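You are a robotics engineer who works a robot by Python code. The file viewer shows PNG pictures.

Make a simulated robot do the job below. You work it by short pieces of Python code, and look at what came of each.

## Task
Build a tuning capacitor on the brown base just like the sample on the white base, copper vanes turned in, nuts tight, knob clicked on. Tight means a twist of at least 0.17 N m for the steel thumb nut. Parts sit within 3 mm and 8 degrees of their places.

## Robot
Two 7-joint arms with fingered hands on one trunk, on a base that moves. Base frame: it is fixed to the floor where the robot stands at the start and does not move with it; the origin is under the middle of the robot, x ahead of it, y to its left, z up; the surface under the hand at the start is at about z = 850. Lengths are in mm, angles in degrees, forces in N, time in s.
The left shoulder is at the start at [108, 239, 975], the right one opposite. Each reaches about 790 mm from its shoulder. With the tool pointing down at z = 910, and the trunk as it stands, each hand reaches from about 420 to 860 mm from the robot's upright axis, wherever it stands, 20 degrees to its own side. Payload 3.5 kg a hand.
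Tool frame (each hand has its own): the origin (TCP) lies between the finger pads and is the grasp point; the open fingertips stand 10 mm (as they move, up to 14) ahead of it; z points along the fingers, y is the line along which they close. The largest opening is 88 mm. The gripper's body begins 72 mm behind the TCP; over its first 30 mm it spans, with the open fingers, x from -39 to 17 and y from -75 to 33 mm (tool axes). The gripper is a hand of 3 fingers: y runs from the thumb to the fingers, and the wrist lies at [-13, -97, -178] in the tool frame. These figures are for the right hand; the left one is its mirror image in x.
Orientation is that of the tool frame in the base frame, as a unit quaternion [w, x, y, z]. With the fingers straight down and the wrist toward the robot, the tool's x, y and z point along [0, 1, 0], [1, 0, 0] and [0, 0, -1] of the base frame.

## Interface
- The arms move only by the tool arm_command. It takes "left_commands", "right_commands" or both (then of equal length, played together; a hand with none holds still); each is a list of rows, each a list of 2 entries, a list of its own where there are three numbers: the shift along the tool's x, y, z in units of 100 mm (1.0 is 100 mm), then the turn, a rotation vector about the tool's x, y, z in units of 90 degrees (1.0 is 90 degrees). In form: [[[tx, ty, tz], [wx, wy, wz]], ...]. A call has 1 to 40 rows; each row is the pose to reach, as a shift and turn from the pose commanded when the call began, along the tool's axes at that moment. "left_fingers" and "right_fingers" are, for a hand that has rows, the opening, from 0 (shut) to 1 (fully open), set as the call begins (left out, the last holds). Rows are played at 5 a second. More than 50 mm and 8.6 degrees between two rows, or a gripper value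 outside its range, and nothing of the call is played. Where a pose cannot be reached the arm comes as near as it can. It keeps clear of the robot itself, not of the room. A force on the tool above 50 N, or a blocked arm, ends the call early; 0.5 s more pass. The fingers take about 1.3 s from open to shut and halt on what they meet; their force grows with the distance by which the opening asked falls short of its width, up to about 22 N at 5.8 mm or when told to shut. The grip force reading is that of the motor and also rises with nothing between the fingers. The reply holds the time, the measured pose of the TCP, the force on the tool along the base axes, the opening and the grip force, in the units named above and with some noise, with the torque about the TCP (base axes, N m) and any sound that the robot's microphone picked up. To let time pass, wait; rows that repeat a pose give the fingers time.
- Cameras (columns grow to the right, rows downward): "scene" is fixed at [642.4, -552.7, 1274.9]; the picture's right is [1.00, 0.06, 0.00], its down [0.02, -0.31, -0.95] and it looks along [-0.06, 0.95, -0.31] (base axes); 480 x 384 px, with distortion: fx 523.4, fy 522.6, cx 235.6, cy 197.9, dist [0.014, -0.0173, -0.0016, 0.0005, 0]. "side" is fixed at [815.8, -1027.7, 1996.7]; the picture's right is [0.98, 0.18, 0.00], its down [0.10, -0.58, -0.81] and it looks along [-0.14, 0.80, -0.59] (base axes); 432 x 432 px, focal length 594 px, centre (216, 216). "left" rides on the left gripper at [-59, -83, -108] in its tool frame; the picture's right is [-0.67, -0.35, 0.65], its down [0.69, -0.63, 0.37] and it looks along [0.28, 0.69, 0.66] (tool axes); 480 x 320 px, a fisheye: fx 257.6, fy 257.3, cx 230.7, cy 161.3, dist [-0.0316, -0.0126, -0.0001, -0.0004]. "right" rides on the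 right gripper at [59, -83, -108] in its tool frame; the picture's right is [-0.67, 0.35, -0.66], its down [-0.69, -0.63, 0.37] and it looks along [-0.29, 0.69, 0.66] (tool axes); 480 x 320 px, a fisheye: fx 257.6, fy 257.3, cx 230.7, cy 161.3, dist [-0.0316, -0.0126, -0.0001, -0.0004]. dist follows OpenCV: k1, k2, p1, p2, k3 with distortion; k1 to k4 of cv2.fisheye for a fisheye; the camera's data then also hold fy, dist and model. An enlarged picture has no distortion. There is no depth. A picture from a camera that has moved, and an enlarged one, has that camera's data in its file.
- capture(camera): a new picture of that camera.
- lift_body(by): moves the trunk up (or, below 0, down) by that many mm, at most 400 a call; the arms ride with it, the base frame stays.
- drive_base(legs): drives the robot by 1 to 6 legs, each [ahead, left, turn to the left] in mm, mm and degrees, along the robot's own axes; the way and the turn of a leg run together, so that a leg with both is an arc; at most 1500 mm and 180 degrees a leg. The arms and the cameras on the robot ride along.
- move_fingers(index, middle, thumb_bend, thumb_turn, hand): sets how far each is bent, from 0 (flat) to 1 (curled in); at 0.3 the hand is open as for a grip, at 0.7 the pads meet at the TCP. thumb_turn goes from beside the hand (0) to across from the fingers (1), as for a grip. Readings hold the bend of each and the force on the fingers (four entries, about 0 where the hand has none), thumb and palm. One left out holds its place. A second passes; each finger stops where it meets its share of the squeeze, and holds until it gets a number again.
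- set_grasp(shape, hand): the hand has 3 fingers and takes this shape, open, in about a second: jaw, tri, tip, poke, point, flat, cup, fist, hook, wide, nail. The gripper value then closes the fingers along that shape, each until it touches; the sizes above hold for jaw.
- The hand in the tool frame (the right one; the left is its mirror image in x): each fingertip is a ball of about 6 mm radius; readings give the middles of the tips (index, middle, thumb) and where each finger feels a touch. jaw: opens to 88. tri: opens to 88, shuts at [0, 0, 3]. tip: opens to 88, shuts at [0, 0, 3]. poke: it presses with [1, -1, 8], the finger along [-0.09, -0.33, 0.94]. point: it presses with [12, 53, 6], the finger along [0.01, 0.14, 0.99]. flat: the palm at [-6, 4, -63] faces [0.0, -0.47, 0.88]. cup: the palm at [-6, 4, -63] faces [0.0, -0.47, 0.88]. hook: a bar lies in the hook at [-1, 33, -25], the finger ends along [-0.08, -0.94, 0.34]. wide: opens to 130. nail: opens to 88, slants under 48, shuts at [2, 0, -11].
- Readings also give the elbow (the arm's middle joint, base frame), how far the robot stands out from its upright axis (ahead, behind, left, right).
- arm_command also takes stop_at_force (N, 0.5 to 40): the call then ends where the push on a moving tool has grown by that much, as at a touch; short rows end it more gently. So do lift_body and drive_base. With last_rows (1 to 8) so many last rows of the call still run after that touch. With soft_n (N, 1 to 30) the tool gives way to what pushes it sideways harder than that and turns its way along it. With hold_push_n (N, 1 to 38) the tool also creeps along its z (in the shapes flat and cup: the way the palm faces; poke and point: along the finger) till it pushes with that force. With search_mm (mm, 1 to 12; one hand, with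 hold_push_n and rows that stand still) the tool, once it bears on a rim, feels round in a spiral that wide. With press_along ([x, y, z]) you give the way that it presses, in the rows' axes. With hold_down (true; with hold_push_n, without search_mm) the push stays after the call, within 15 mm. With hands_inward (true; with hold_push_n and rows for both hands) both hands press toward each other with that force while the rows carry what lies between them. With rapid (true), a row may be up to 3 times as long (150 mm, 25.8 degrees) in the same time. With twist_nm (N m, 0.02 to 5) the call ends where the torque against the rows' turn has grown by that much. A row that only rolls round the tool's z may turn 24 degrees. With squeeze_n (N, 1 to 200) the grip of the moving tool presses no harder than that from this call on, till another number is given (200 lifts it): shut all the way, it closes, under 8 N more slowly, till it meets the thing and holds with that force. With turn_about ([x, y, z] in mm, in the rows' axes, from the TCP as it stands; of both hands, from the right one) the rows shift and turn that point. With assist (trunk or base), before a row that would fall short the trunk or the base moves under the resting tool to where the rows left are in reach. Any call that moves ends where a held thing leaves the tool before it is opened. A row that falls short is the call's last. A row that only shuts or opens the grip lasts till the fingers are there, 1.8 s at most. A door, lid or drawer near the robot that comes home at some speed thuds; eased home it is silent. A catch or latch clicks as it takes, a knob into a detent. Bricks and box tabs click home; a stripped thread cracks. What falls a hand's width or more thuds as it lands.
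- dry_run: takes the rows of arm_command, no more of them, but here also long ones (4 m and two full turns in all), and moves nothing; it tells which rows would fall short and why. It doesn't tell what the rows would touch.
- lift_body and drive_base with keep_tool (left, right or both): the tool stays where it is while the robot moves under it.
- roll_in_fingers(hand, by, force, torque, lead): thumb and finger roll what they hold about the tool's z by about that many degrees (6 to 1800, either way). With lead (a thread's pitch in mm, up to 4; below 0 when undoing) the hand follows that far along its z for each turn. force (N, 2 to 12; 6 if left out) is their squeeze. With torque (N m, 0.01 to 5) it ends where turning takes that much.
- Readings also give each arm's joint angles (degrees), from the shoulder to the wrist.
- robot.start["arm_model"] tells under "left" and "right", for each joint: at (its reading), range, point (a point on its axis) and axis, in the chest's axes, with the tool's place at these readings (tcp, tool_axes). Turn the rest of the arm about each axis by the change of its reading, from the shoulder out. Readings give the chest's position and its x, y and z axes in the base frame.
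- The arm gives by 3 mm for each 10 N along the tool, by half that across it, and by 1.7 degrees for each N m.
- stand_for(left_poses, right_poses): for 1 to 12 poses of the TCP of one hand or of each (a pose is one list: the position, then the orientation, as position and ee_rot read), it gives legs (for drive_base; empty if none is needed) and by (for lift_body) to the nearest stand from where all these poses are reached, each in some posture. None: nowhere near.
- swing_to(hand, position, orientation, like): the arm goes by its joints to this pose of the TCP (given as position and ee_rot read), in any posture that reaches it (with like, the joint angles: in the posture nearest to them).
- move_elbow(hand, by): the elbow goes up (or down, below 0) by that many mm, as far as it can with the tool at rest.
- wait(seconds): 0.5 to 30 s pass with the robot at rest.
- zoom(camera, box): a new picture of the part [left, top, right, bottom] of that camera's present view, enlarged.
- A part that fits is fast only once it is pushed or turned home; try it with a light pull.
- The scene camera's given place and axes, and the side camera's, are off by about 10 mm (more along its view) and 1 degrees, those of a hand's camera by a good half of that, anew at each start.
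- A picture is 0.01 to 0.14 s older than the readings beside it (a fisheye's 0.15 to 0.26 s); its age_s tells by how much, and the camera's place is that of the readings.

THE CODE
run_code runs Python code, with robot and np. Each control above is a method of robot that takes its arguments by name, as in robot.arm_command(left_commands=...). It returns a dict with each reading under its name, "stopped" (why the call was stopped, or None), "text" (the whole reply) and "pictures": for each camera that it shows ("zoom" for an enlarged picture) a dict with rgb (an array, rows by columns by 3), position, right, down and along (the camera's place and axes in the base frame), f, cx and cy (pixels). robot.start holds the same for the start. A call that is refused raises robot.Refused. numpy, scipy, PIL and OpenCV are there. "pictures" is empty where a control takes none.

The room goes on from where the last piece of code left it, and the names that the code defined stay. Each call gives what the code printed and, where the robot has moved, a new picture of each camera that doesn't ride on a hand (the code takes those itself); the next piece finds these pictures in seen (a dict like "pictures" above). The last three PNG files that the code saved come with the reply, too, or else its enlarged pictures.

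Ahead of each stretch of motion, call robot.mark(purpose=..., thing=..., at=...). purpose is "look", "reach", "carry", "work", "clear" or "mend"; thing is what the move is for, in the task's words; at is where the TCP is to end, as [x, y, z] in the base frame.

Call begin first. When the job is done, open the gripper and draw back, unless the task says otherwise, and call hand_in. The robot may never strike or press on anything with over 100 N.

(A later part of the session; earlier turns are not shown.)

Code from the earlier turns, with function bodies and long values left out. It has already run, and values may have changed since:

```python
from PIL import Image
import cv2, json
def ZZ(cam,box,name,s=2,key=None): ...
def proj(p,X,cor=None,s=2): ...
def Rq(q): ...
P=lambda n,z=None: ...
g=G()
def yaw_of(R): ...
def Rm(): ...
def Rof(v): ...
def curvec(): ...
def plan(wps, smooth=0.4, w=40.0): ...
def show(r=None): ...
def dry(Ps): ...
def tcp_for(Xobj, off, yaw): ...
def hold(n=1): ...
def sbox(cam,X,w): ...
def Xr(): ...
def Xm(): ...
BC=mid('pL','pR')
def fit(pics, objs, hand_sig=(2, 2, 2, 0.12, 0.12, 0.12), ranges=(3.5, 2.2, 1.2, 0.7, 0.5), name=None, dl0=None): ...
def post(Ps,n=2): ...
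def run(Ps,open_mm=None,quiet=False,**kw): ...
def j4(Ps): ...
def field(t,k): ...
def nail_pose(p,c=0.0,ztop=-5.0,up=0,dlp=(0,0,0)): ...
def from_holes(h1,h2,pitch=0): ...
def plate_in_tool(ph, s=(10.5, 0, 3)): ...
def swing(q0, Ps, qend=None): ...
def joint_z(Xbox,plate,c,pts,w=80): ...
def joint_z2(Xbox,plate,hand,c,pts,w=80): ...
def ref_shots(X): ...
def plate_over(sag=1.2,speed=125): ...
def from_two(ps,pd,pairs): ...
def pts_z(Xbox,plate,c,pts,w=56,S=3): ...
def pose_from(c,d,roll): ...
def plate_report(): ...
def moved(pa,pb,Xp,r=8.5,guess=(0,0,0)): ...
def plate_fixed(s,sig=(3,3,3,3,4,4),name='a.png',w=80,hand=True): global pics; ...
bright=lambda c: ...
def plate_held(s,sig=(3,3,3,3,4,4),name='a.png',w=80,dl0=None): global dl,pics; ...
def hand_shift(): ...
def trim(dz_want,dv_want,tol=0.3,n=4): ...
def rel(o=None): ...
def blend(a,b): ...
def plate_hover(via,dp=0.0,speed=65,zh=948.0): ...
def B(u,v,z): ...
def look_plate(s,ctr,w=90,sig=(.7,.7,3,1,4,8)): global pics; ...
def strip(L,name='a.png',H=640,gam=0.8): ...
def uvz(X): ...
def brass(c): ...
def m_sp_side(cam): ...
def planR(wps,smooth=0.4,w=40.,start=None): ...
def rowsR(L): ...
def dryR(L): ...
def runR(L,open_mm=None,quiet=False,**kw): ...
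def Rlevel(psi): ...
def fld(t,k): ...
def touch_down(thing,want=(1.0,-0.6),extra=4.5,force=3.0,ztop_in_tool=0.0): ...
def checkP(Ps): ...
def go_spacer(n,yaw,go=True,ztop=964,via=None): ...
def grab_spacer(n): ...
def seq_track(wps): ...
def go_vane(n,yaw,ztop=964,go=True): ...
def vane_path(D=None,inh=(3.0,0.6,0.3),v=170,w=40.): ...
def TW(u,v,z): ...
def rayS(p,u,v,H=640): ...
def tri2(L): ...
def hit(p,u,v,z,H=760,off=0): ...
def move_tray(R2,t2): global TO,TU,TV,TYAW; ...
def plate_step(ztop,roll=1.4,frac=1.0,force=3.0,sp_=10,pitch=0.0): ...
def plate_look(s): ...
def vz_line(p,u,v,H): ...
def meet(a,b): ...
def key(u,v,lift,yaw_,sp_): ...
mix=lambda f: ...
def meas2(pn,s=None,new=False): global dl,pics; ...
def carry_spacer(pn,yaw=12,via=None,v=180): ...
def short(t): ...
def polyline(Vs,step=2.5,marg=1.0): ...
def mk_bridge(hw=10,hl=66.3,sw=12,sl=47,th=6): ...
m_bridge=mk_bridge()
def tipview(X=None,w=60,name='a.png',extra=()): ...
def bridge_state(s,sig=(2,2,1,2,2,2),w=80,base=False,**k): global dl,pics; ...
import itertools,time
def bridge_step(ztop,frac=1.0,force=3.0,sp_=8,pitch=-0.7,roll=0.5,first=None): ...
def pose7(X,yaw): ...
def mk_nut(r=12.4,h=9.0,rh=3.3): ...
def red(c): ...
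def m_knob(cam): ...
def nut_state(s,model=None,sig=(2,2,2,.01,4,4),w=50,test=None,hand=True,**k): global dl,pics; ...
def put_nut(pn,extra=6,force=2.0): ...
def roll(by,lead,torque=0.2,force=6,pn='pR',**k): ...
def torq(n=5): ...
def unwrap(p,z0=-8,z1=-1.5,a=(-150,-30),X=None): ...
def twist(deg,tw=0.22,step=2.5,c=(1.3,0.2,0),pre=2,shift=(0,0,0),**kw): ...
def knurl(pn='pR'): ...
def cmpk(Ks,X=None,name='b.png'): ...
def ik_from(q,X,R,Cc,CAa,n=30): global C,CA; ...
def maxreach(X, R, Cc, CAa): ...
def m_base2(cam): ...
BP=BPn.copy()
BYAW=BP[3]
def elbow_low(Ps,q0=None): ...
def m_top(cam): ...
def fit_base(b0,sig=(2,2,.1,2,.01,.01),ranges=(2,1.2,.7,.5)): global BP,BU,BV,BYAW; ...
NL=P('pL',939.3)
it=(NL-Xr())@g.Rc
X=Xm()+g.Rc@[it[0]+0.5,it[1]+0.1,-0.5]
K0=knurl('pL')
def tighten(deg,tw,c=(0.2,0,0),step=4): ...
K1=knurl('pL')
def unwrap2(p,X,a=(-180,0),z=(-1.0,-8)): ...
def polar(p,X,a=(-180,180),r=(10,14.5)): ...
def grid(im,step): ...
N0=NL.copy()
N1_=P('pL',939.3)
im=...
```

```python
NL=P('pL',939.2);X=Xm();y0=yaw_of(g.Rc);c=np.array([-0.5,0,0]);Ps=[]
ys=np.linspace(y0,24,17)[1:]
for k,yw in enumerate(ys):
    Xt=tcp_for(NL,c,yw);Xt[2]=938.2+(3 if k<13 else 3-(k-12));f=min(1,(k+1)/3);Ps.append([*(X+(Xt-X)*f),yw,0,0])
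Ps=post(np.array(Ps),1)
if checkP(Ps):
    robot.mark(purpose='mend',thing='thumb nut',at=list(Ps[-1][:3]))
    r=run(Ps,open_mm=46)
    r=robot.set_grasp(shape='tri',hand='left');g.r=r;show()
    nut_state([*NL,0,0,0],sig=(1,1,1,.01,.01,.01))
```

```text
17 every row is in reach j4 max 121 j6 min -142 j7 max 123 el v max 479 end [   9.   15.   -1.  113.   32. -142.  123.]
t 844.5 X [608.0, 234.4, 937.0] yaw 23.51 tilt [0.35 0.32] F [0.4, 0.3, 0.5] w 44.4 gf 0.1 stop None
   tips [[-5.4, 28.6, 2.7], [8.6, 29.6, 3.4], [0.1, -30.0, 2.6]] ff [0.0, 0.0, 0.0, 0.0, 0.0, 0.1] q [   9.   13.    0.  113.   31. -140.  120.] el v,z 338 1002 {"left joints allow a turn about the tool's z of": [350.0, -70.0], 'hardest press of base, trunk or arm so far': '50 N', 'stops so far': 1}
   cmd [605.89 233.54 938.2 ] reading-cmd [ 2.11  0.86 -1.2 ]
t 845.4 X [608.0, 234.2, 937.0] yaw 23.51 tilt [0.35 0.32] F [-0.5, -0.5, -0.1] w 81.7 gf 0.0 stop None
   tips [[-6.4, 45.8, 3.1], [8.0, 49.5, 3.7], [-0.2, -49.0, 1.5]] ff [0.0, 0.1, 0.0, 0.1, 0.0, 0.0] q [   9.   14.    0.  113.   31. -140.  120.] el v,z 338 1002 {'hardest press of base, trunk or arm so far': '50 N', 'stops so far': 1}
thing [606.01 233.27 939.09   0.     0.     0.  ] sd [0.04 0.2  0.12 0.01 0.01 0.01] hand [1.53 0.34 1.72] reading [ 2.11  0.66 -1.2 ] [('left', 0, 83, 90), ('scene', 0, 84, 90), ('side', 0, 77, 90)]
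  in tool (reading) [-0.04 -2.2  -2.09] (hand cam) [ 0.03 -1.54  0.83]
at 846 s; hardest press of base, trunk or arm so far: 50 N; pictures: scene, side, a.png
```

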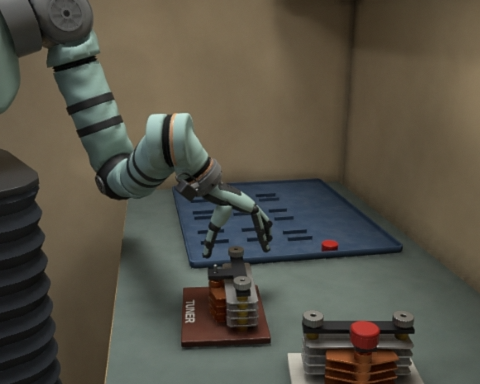

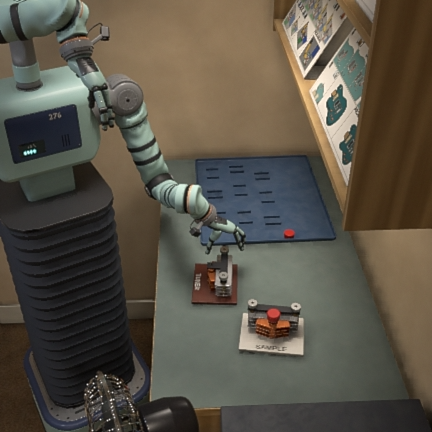

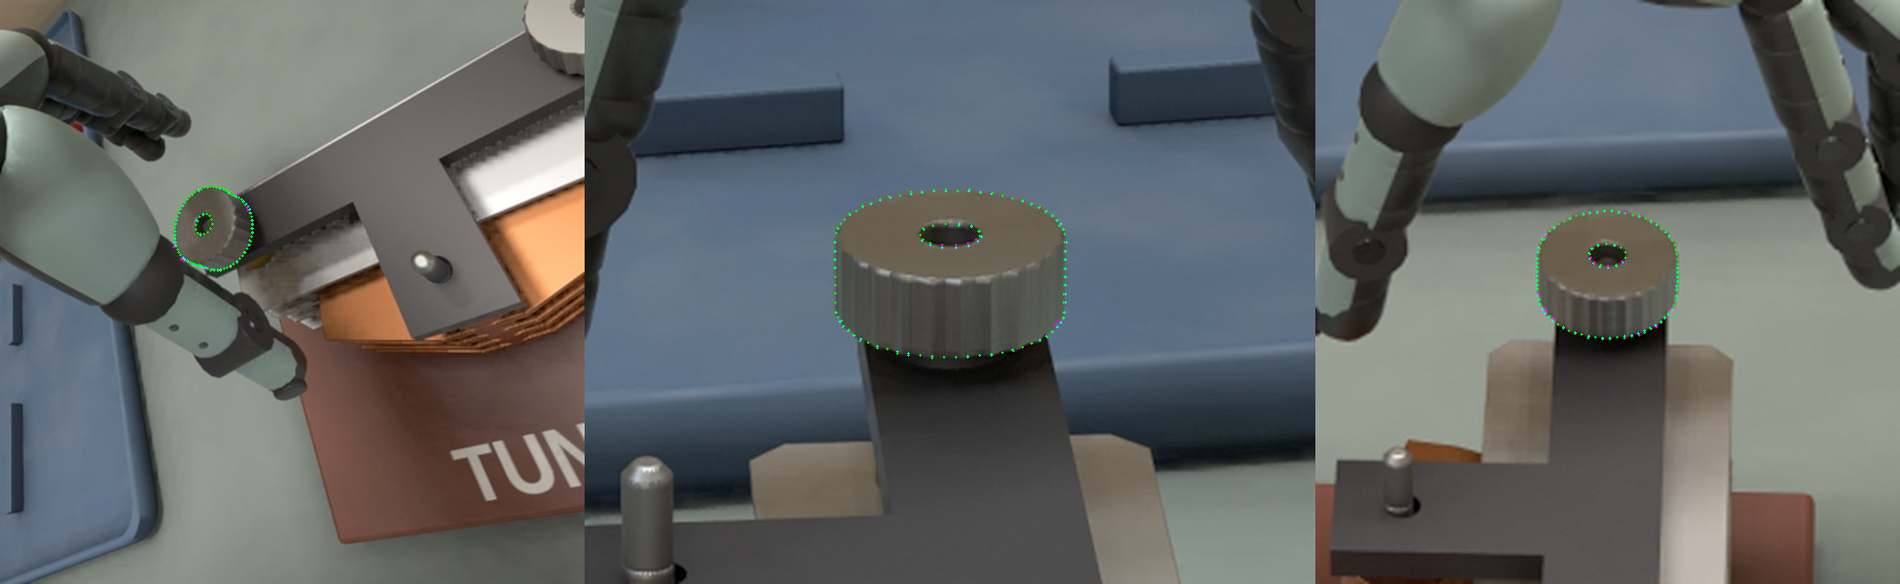

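```python
NL=np.array([606.03,233.2,939.15])
X=Xm()+g.Rc@[0.5,-1.5,0]
r=run(post(plan([(*X,None,5)],smooth=0.2),2),open_mm=31)
nut_state([*NL,0,0,0],sig=(.2,.2,.2,.01,.01,.01))
tipview(w=50,name='b.png',extra=[NL])
```

```text
t 850.3 X [606.1, 234.4, 936.6] yaw 23.51 tilt [0.35 0.32] F [0.6, -0.4, 0.2] w 29.4 gf 0.0 stop None
   tips [[-6.4, 21.0, 3.9], [7.1, 20.9, 3.4], [0.1, -22.6, 2.7]] ff [0.0, 0.0, 0.0, 0.0, 0.1, 0.1] q [   9.   13.    0.  114.   30. -141.  120.] el v,z 338 1003 {'left_mean force': [0.54, -0.54, 0.14], 'right_mean force': [-0.37, 0.25, -0.24], "left joints allow a turn about the tool's z of": [350.0, -70.0], 'hardest press of base, trunk or arm so far': '50 N', 'stops so far': 1}
   cmd [604.32 233.38 938.2 ] reading-cmd [ 1.78  1.02 -1.6 ]
thing [606.02 233.22 939.13  -0.     0.     0.  ] sd [0.04 0.13 0.08 0.01 0.01 0.01] hand [1.81 0.38 1.43] reading [ 1.78  1.02 -1.6 ] [('left', 0, 68, 81), ('scene', 0, 85, 90), ('side', 0, 79, 90)]
  in tool (reading) [-1.05 -0.55 -2.53] (hand cam) [-0.46 -0.32  0.5 ]
at 850 s; hardest press of base, trunk or arm so far: 50 N; pictures: scene, side, a.png, b.png
```

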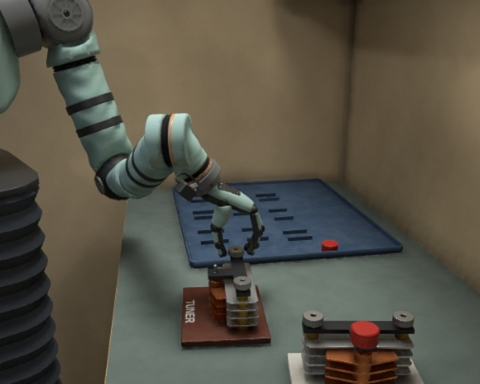

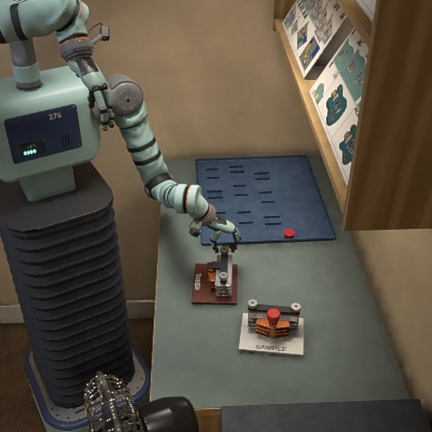

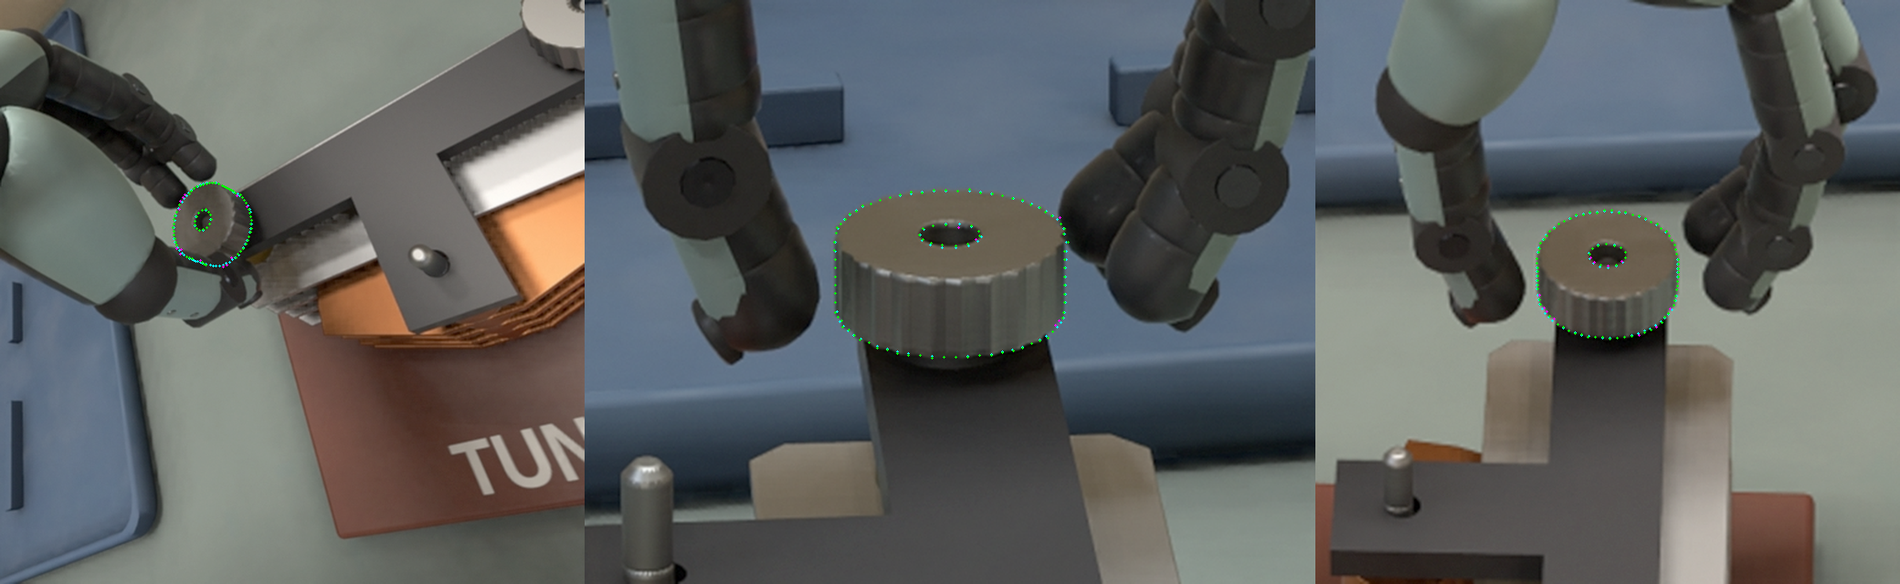

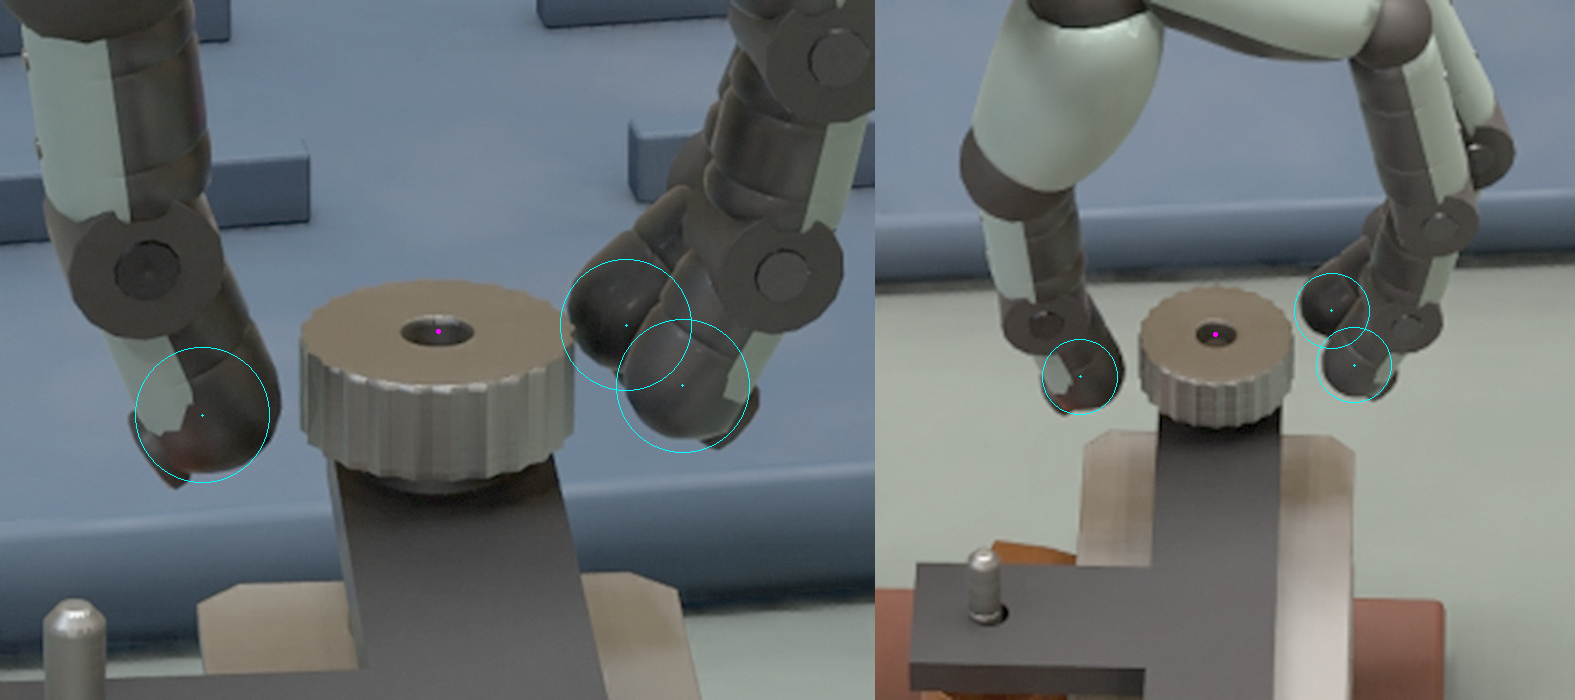

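```python
K0=knurl('pL')
robot.mark(purpose='work',thing='thumb nut',at=list(Xr()))
r=twist(14,tw=0.21,step=3.5,pre=3,c=(-0.5,-0.3,0),open_mm=0,squeeze_n=200)
K1=knurl('pL');torq(2)
def cmp2(Ks,X,name='b.png'):
    ims=[]
    for K in Ks:
        a=unwrap2(K[0],X,a=(-135,-45)).astype(float).mean(2);lo,hi=np.percentile(a[:,200:550],[2,98]);a=(255*np.clip((a-lo)/(hi-lo+1e-6),0,1)).astype(np.uint8);a=np.repeat(a[...,None],3,2)
        for k in range(0,a.shape[1],125): a[:12,k:k+2]=[255,0,0]
        ims.append(a)
    im=np.vstack(ims);Image.fromarray(im).resize((1500,im.shape[0])).save(name)
cmp2([K0,K1],NL)
```

```text
t 852.7 X [605.9, 234.2, 936.6] yaw 9.66 tilt [0.47 0.2 ] F [1.2, 1.3, -0.5] w 14.4 gf 22.2 stop None
   tips [[-6.5, 13.8, 3.8], [9.4, 11.1, 2.0], [-3.0, -15.9, 2.1]] ff [14.8, 11.3, 0.0, 0.1, 20.8, 0.1] q [   5.   22.   -4.  117.   36. -132.  111.] el v,z 371 1008 {'left_touch': [[-5.0, 11.9, 4.6], [7.3, 8.3, 2.0], [-2.4, -13.2, 1.6]], "left joints allow a turn about the tool's z of": [330.0, -80.0], 'hardest press of base, trunk or arm so far': '50 N', 'stops so far': 1}
   cmd [604.45 233.35 938.2 ] reading-cmd [ 1.45  0.85 -1.6 ]
turned 13.855053888277695 torque [-0.01, -0.05, 0.11]
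Tz [0.14 0.18] mean [ 0.   -0.03  0.16] F [1.33 0.98 0.04]
at 854 s; hardest press of base, trunk or arm so far: 50 N; pictures: scene, side, a.png, b.png
```

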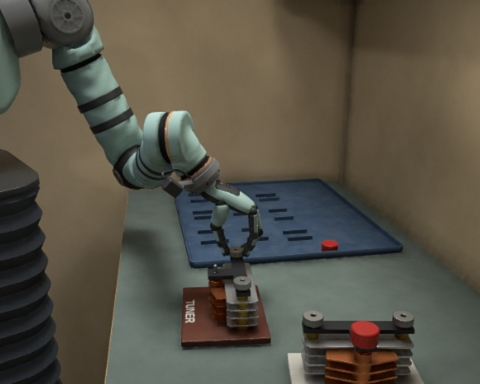

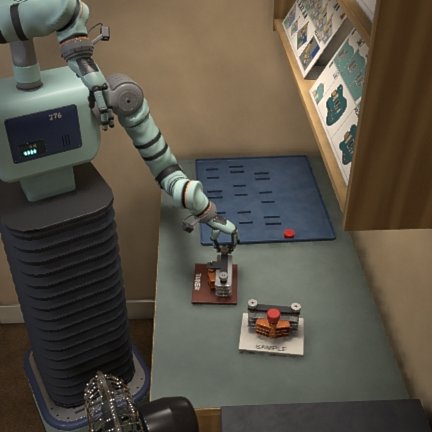

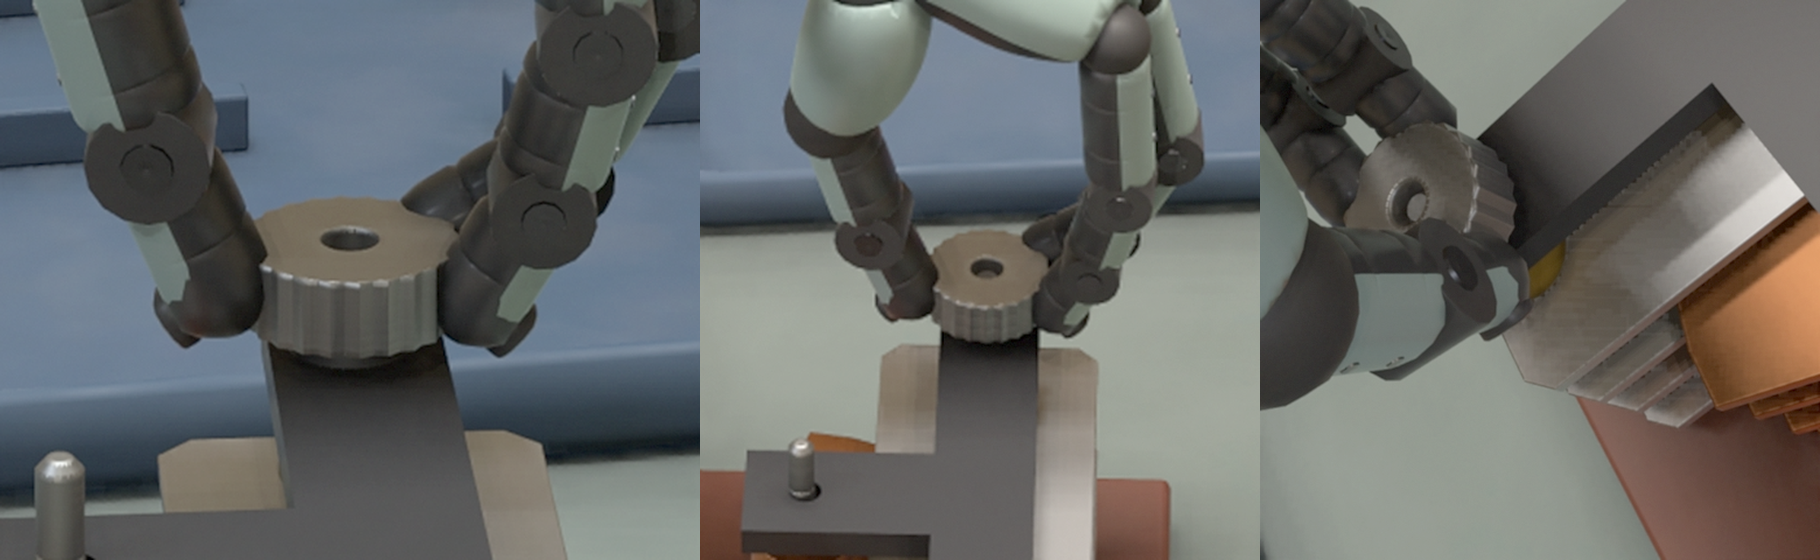

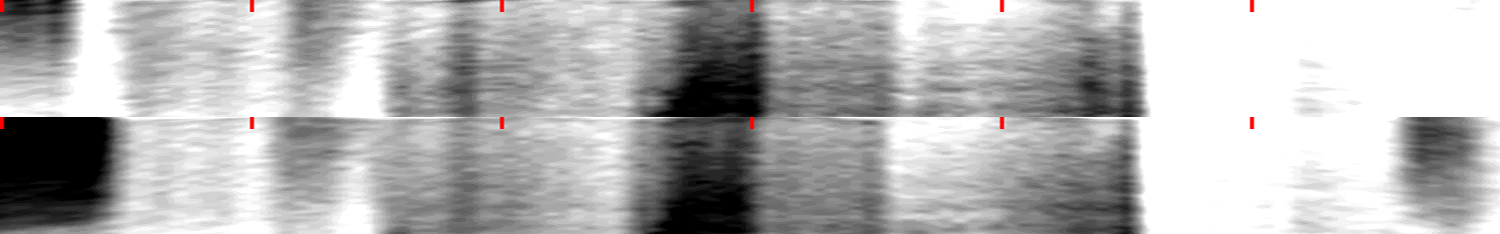

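```python
r=twist(9,tw=0.085,step=3,pre=0,c=(-0.5,-0.3,0))
K2=knurl('pL');torq(3);cmp2([K0,K1,K2],NL)
```

```text
t 854.9 X [610.4, 237.0, 937.3] yaw 0.97 tilt [ 0.89 -0.07] F [8.1, 6.1, -0.2] w 10.9 gf 22.4 stop None
   tips [[-8.5, 11.4, 3.5], [8.4, 6.7, 1.0], [12.2, -3.1, -3.5]] ff [9.7, 3.4, 0.0, 0.0, 7.7, 0.1] q [   4.   29.   -6.  119.   39. -124.  105.] el v,z 399 1023 {'left_touch': [[-8.6, 8.2, 3.9], [5.9, 3.9, 2.6], [8.3, -3.9, -1.4]], "left joints allow a turn about the tool's z of": [320.0, -90.0], 'hardest press of base, trunk or arm so far': '50 N', 'stops so far': 1}
   cmd [604.54 233.31 938.2 ] reading-cmd [ 5.86  3.69 -0.9 ]
turned 9.006464753659401 torque [-0.03, -0.02, 0.07]
Tz [0.01 0.05 0.05] mean [ 0.01 -0.03  0.04] F [10.62  4.87  1.62]
at 857 s; hardest press of base, trunk or arm so far: 50 N; pictures: scene, side, a.png, b.png
```

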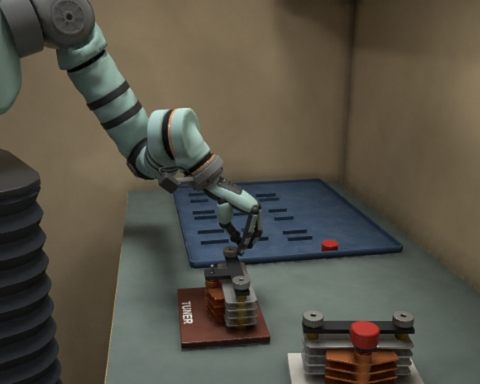

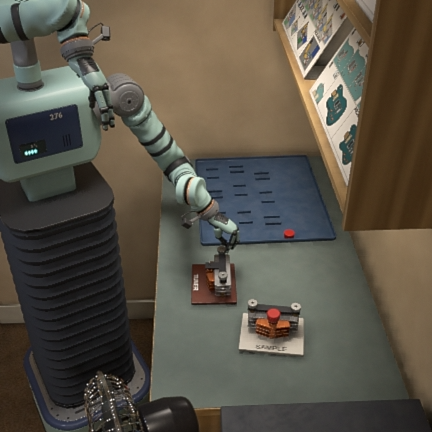

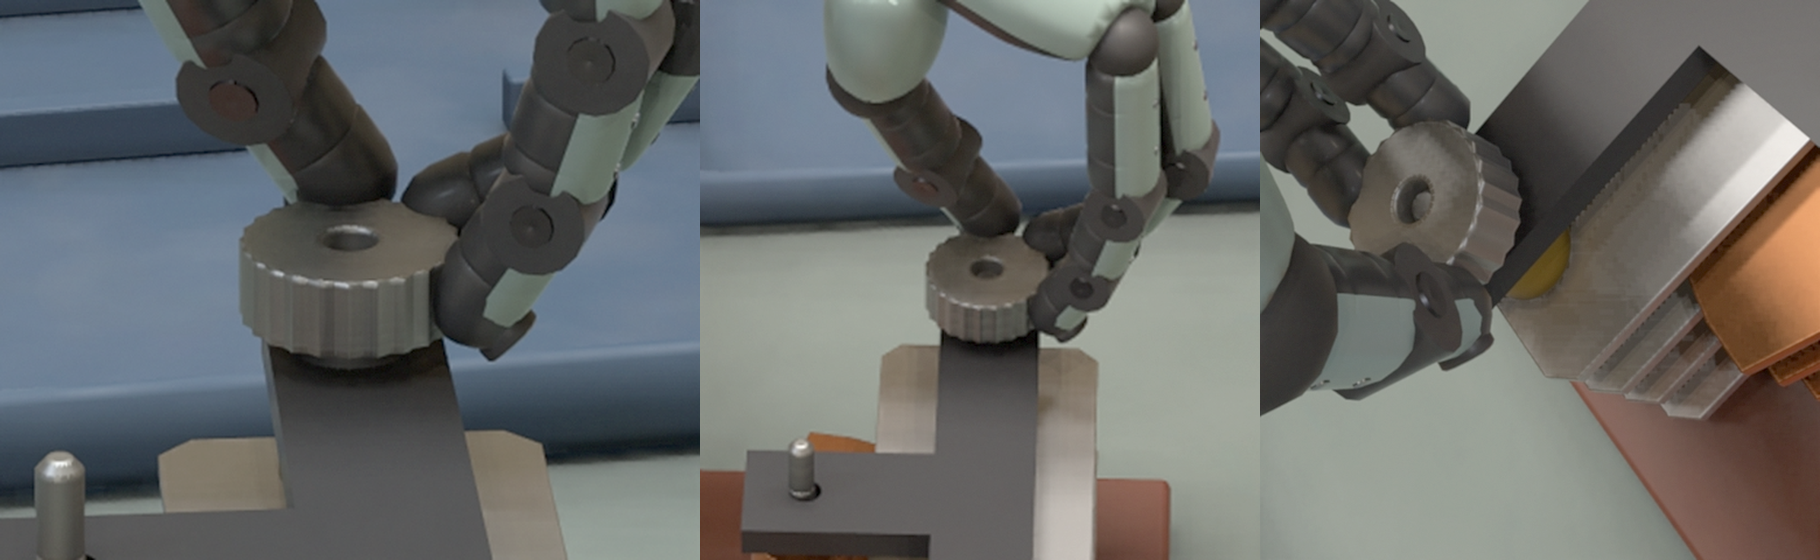

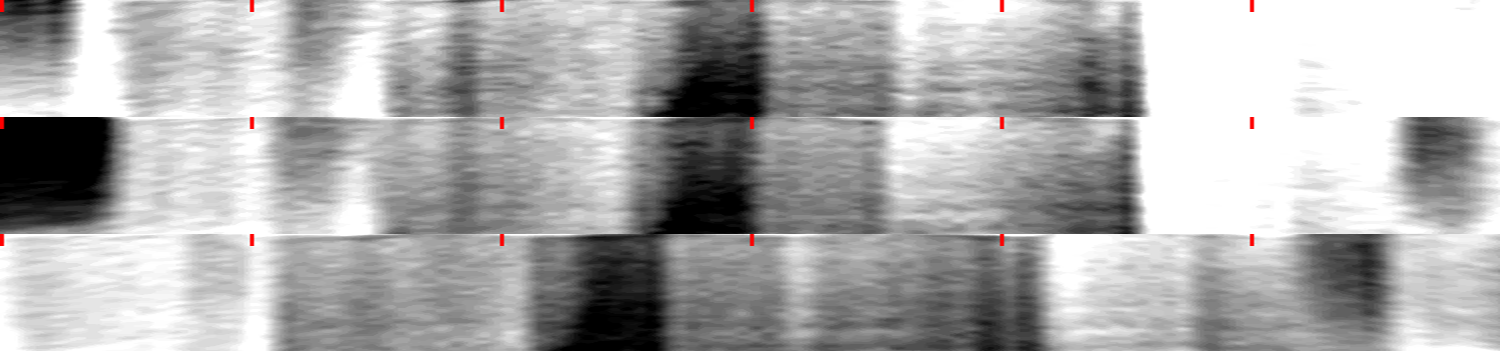

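```python
robot.mark(purpose='mend',thing='thumb nut',at=list(Xr()))
r=run(hold(2),open_mm=50)
b0=BP.copy()
p2=[ZZ('scene',sbox('scene',B(-8,0,920),100),None),ZZ('side',sbox('side',B(-8,0,920),72),None)]
o,_,sd=fit(p2,[(m_bridge,[BC[0]-4,BC[1]-1,926,BYAW+3,-0.1,-0.1],(5,5,.2,4,.2,.2),None)],ranges=(6,4,3,2,1.2,.7,.5));print(o[0],g.fitinfo)
fit_base(np.array([o[0][0]-0.55,o[0][1]-0.45,936.3,o[0][3],0,0]))
```

```text
t 863.0 X [609.8, 234.2, 940.3] yaw 0.65 tilt [0.73 0.09] F [-0.2, -0.1, 0.1] w 50.8 gf 0.1 stop None
   tips [[-8.4, 31.4, 3.1], [6.9, 31.0, 3.2], [-5.6, -31.6, 0.4]] ff [0.1, 0.0, 0.0, 0.0, 0.4, 0.0] q [   4.   29.   -6.  119.   40. -124.  105.] el v,z 397 1025 {'left_mean force': [5.89, 6.18, 2.18], 'left_touch': [None, None, [-3.8, -39.0, 1.2]], 'right_mean force': [0.05, 0.08, 0.08], "left joints allow a turn about the tool's z of": [320.0, -100.0], 'hardest press of base, trunk or arm so far': '50 N', 'stops so far': 1}
   cmd [604.54 233.31 938.2 ] reading-cmd [5.26 0.89 2.1 ]
[607.74 173.89 925.93   9.35  -0.21  -0.12] [('scene', 0, 22, 45), ('side', 0, 26, 53)]
base [605.67 172.27 936.27   9.98  -0.    -0.  ] [0.08 0.2  0.09 0.09] bridge [608.   172.97 926.02   8.89  -0.11  -0.13] [('scene', 0, 26, 35), ('scene', 1, 27, 41), ('side', 0, 34, 52), ('side', 1, 19, 40)]
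[596.35 225.26 936.3 ] [615.   119.28 936.3 ] [571.27 166.22 938.3 ]
at 863 s; hardest press of base, trunk or arm so far: 50 N; pictures: scene, side, a.png
```

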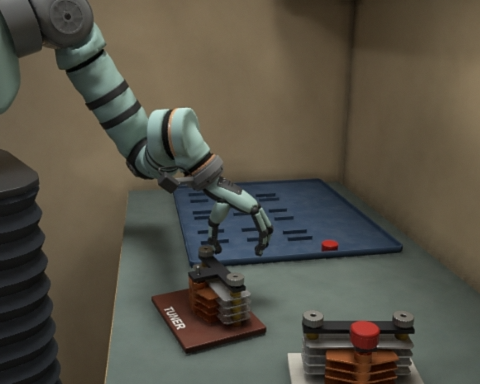

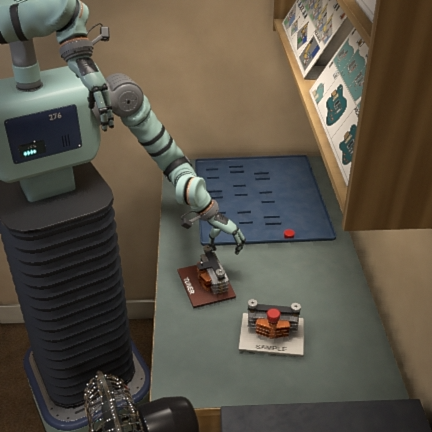

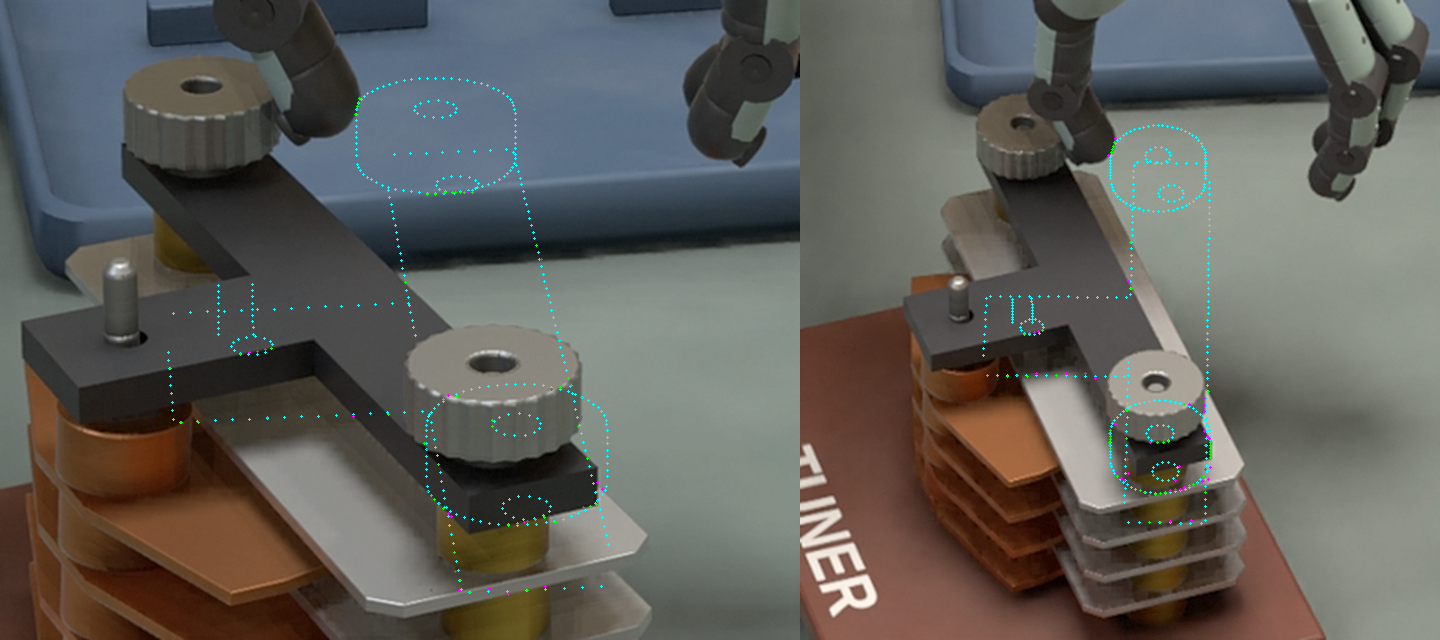

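```python
p2=[ZZ('scene',sbox('scene',np.array([575,180,915]),130),None),ZZ('side',sbox('side',np.array([575,180,915]),90),None)]
best=[]
for x0,y0_,yw in itertools.product((584,590),(180,186),(26,31)):
    o,_,sd=fit(p2,[(m_top,[x0,y0_,936.3,yw,0,0],(6,6,.1,5,.01,.01),None)],ranges=(6,4,3,2,1.2,.7));best.append((sum(f[2] for f in g.fitinfo),o[0]))
best.sort(key=lambda a:-a[0]);print([(n,v[:4].round(1)) for n,v in best])
fit_base(best[0][1].copy())
strip(p2,'b.png',H=750,gam=0.7)
```

```text
[(329, array([584.9, 184.7, 936.3,  28.7])), (329, array([584.9, 184.7, 936.3,  28.7])), (328, array([584.9, 184.7, 936.3,  28.7])), (328, array([584.9, 184.7, 936.3,  28.7])), (328, array([584.9, 184.7, 936.3,  28.7])), (328, array([584.9, 184.7, 936.3,  28.7])), (216, array([589.8, 187. , 936.3,  22.9])), (179, array([588.8, 187. , 936.3,  33.6]))]
base [584.81 184.81 936.19  28.72  -0.    -0.  ] [0.04 0.14 0.08 0.04] bridge [585.35 185.7  925.83  28.5   -0.2   -0.12] [('scene', 0, 160, 185), ('scene', 1, 130, 144), ('side', 0, 154, 181), ('side', 1, 133, 155)]
[558.96 231.99 936.3 ] [610.66 137.63 936.3 ] [554.18 168.03 938.3 ]
at 863 s; hardest press of base, trunk or arm so far: 50 N; pictures: a.png, b.png
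```

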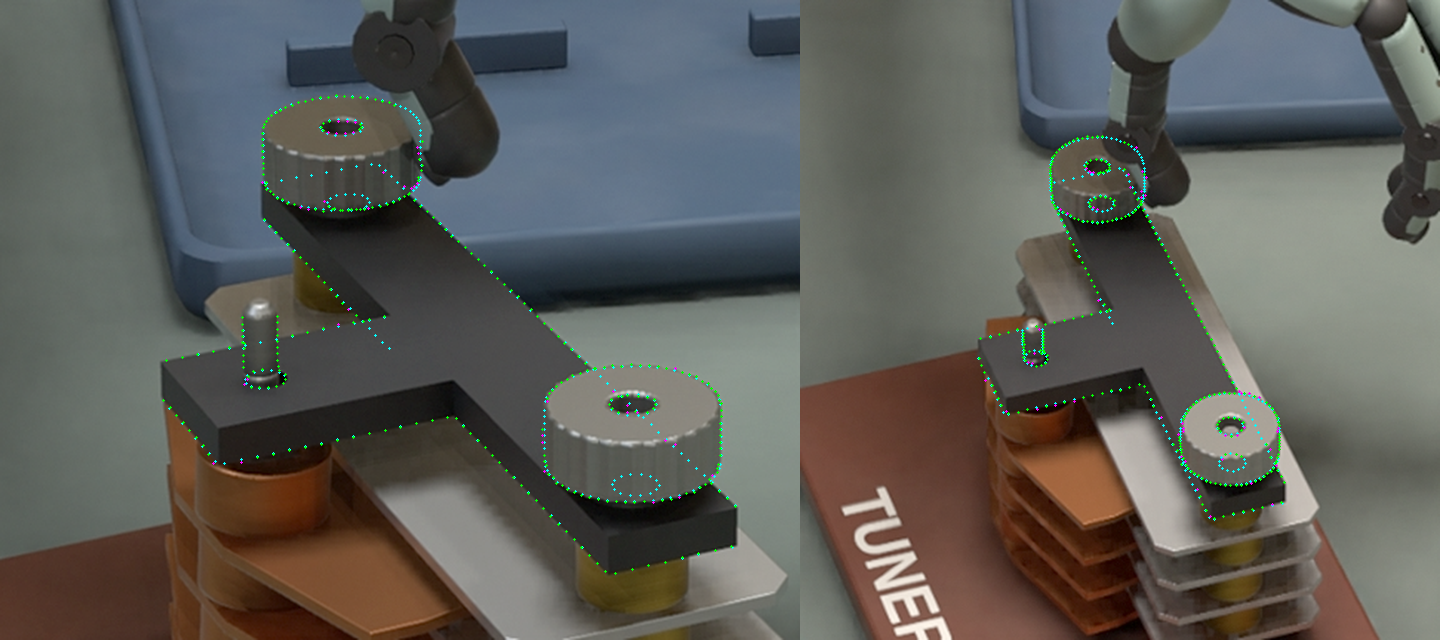

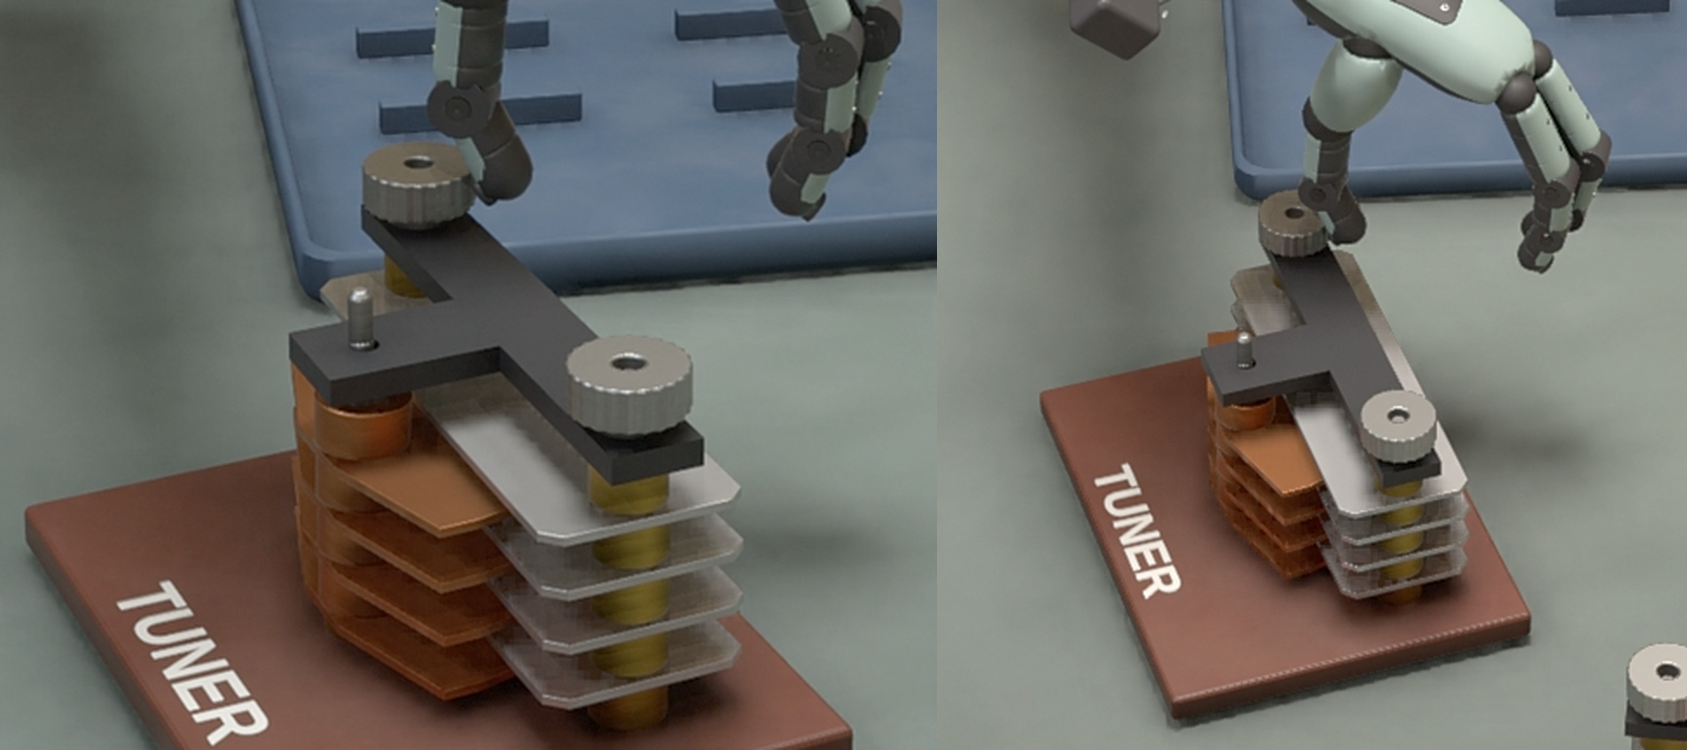

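```python
g.Xc=Xr()+[-2,-0.5,0];g.Rc=Rm();X=Xm();NL=P('pL',939.1);YT=42
tg=tcp_for(NL,(0.5,0,0),YT)+[-1.7,-0.7,0];tg[2]=957
Ps=post(plan([(X[0]+3,X[1],X[2]+6,None,25),(X[0]+2,X[1],958,None,50),(*tg,YT,70,(0,0))],smooth=0.3),1)
ok=checkP(Ps);print(short(dry(np.vstack([Ps,Ps[-1:]-[0,0,20,0,0,0],Ps[-1:]-[0,0,20,25,0,0]]))))
if ok:
    robot.mark(purpose='mend',thing='thumb nut',at=list(tg))
    r=run(Ps)
    r=robot.set_grasp(shape='jaw',hand='left');g.r=r;show()
    fit_base(BP.copy());NL=P('pL',939.1)
    nut_state([*NL,0,0,0],sig=(.2,.2,.2,.01,.01,.01))
```

```text
11 every row is in reach j4 max 120 j6 min -158 j7 max 135 el v max 394 end [  12.   -4.    4.  115.   21. -158.  135.]
every row is in reach | left fingertips at the last pose, as now bent (base frame): [[590.0, 232.0, 932.0], [585.0, 246.0, 932.0], [529.0, 215.0, 934.0]]
t 865.6 X [555.5, 231.4, 955.8] yaw 42.20 tilt [-0.21  0.09] F [1.1, 0.8, 0.1] w 49.5 gf 0.0 stop None
   tips [[-8.4, 31.4, 3.1], [6.9, 31.0, 3.2], [-0.4, -32.1, 1.7]] ff [0.0, 0.0, 0.1, 0.0, 0.1, 0.0] q [  11.   -4.    4.  116.   21. -158.  136.] el v,z 288 996 {"left joints allow a turn about the tool's z of": [360.0, -10.0], 'hardest press of base, trunk or arm so far': '50 N', 'stops so far': 1}
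   cmd [557.6  230.92 957.  ] reading-cmd [-2.1   0.48 -1.2 ]
t 866.5 X [555.5, 231.9, 955.3] yaw 42.10 tilt [-0.26 -0.01] F [-0.2, 0.2, 0.3] w 80.1 gf 0.0 stop None
   tips [[-4.4, 48.8, 1.7], [10.5, 49.1, 3.6], [0.5, -49.8, 1.0]] ff [0.1, 0.0, 0.1, 0.2, 0.0, 0.0] q [  11.   -4.    4.  116.   21. -158.  136.] el v,z 286 997 {'hardest press of base, trunk or arm so far': '50 N', 'stops so far': 1}
base [584.78 184.96 936.28  28.72   0.     0.  ] [0.03 0.14 0.08 0.04] bridge [585.31 185.8  925.9   28.55  -0.14  -0.17] [('scene', 0, 166, 193), ('scene', 1, 129, 143), ('side', 0, 168, 194), ('side', 1, 127, 149)]
[558.93 232.14 936.3 ] [610.63 137.77 936.3 ] [554.15 168.17 938.3 ]
thing [558.98 232.25 939.23   0.     0.     0.  ] sd [0.04 0.14 0.08 0.01 0.01 0.01] hand [-1.73  0.41 -0.54] reading [-2.1   0.98 -1.7 ] [('left', 0, 81, 89), ('scene', 0, 87, 90), ('side', 0, 73, 90)]
  in tool (reading) [-2.07  2.82 16.07] (hand cam) [-1.39  2.92 17.23]
at 868 s; hardest press of base, trunk or arm so far: 50 N; pictures: scene, side, a.png
```

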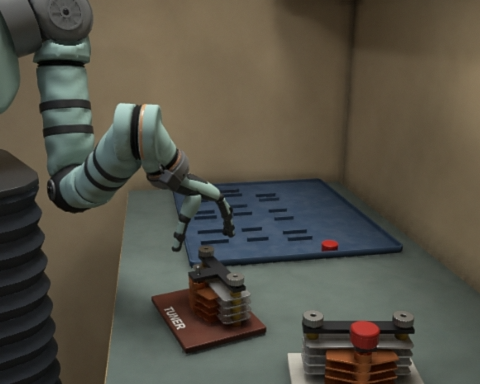

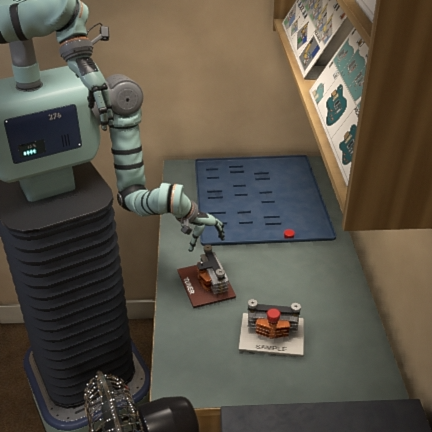

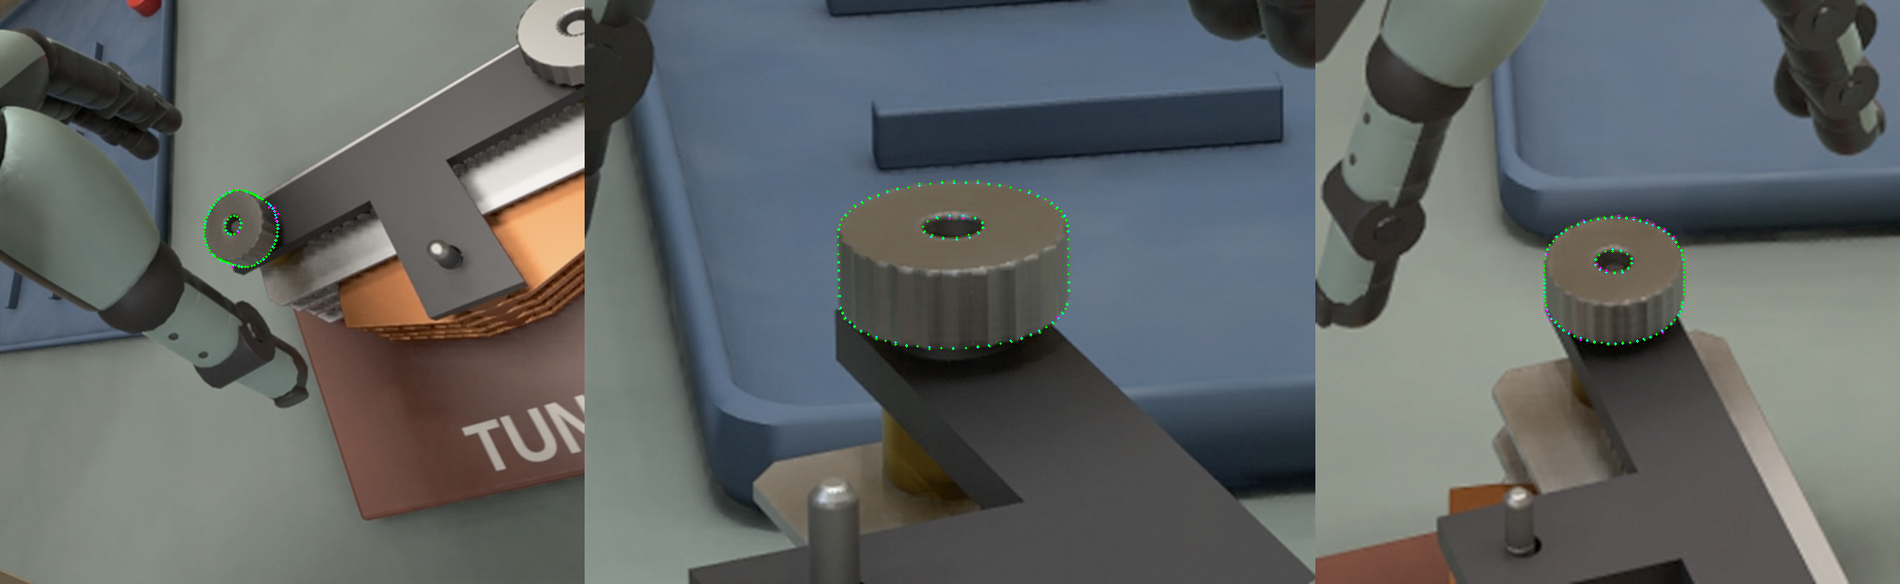

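```python
NL=np.array([558.98,232.25,939.2])
X=Xm()+g.Rc@[-2.5,3.1,19.1]
robot.mark(purpose='reach',thing='thumb nut',at=list(X))
r=run(post(plan([(X[0],X[1],X[2]+11,None,20),(*X,None,18)],smooth=0.3),2),open_mm=33)
nut_state([*NL,0,0,0],sig=(.2,.2,.2,.01,.01,.01))
tipview(w=50,name='b.png',extra=[NL])
```

```text
t 870.6 X [561.8, 230.8, 935.1] yaw 42.10 tilt [-0.26 -0.01] F [0.7, -0.6, -0.1] w 33.6 gf 0.2 stop None
   tips [[-4.8, 21.6, 2.8], [9.8, 22.3, 3.0], [0.3, -22.5, 2.2]] ff [0.0, 0.0, 0.1, 0.0, 0.1, 0.0] q [  10.   -1.    2.  113.   25. -157.  140.] el v,z 302 994 {'left_mean force': [0.11, -0.01, -0.24], 'right_mean force': [0.27, -0.01, -0.14], "left joints allow a turn about the tool's z of": [360.0, -10.0], 'hardest press of base, trunk or arm so far': '50 N', 'stops so far': 1}
   cmd [561.57 231.14 937.9 ] reading-cmd [ 0.23 -0.34 -2.8 ]
thing [559.01 232.3  939.25   0.     0.     0.  ] sd [0.04 0.14 0.08 0.01 0.01 0.01] hand [-1.26 -0.15 -0.11] reading [ 0.23 -0.34 -2.8 ] [('left', 0, 64, 75), ('scene', 0, 76, 86), ('side', 0, 73, 89)]
  in tool (reading) [ 2.98 -1.07 -4.15] (hand cam) [ 1.84 -0.09 -1.46]
at 871 s; hardest press of base, trunk or arm so far: 50 N; pictures: scene, side, a.png, b.png
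```

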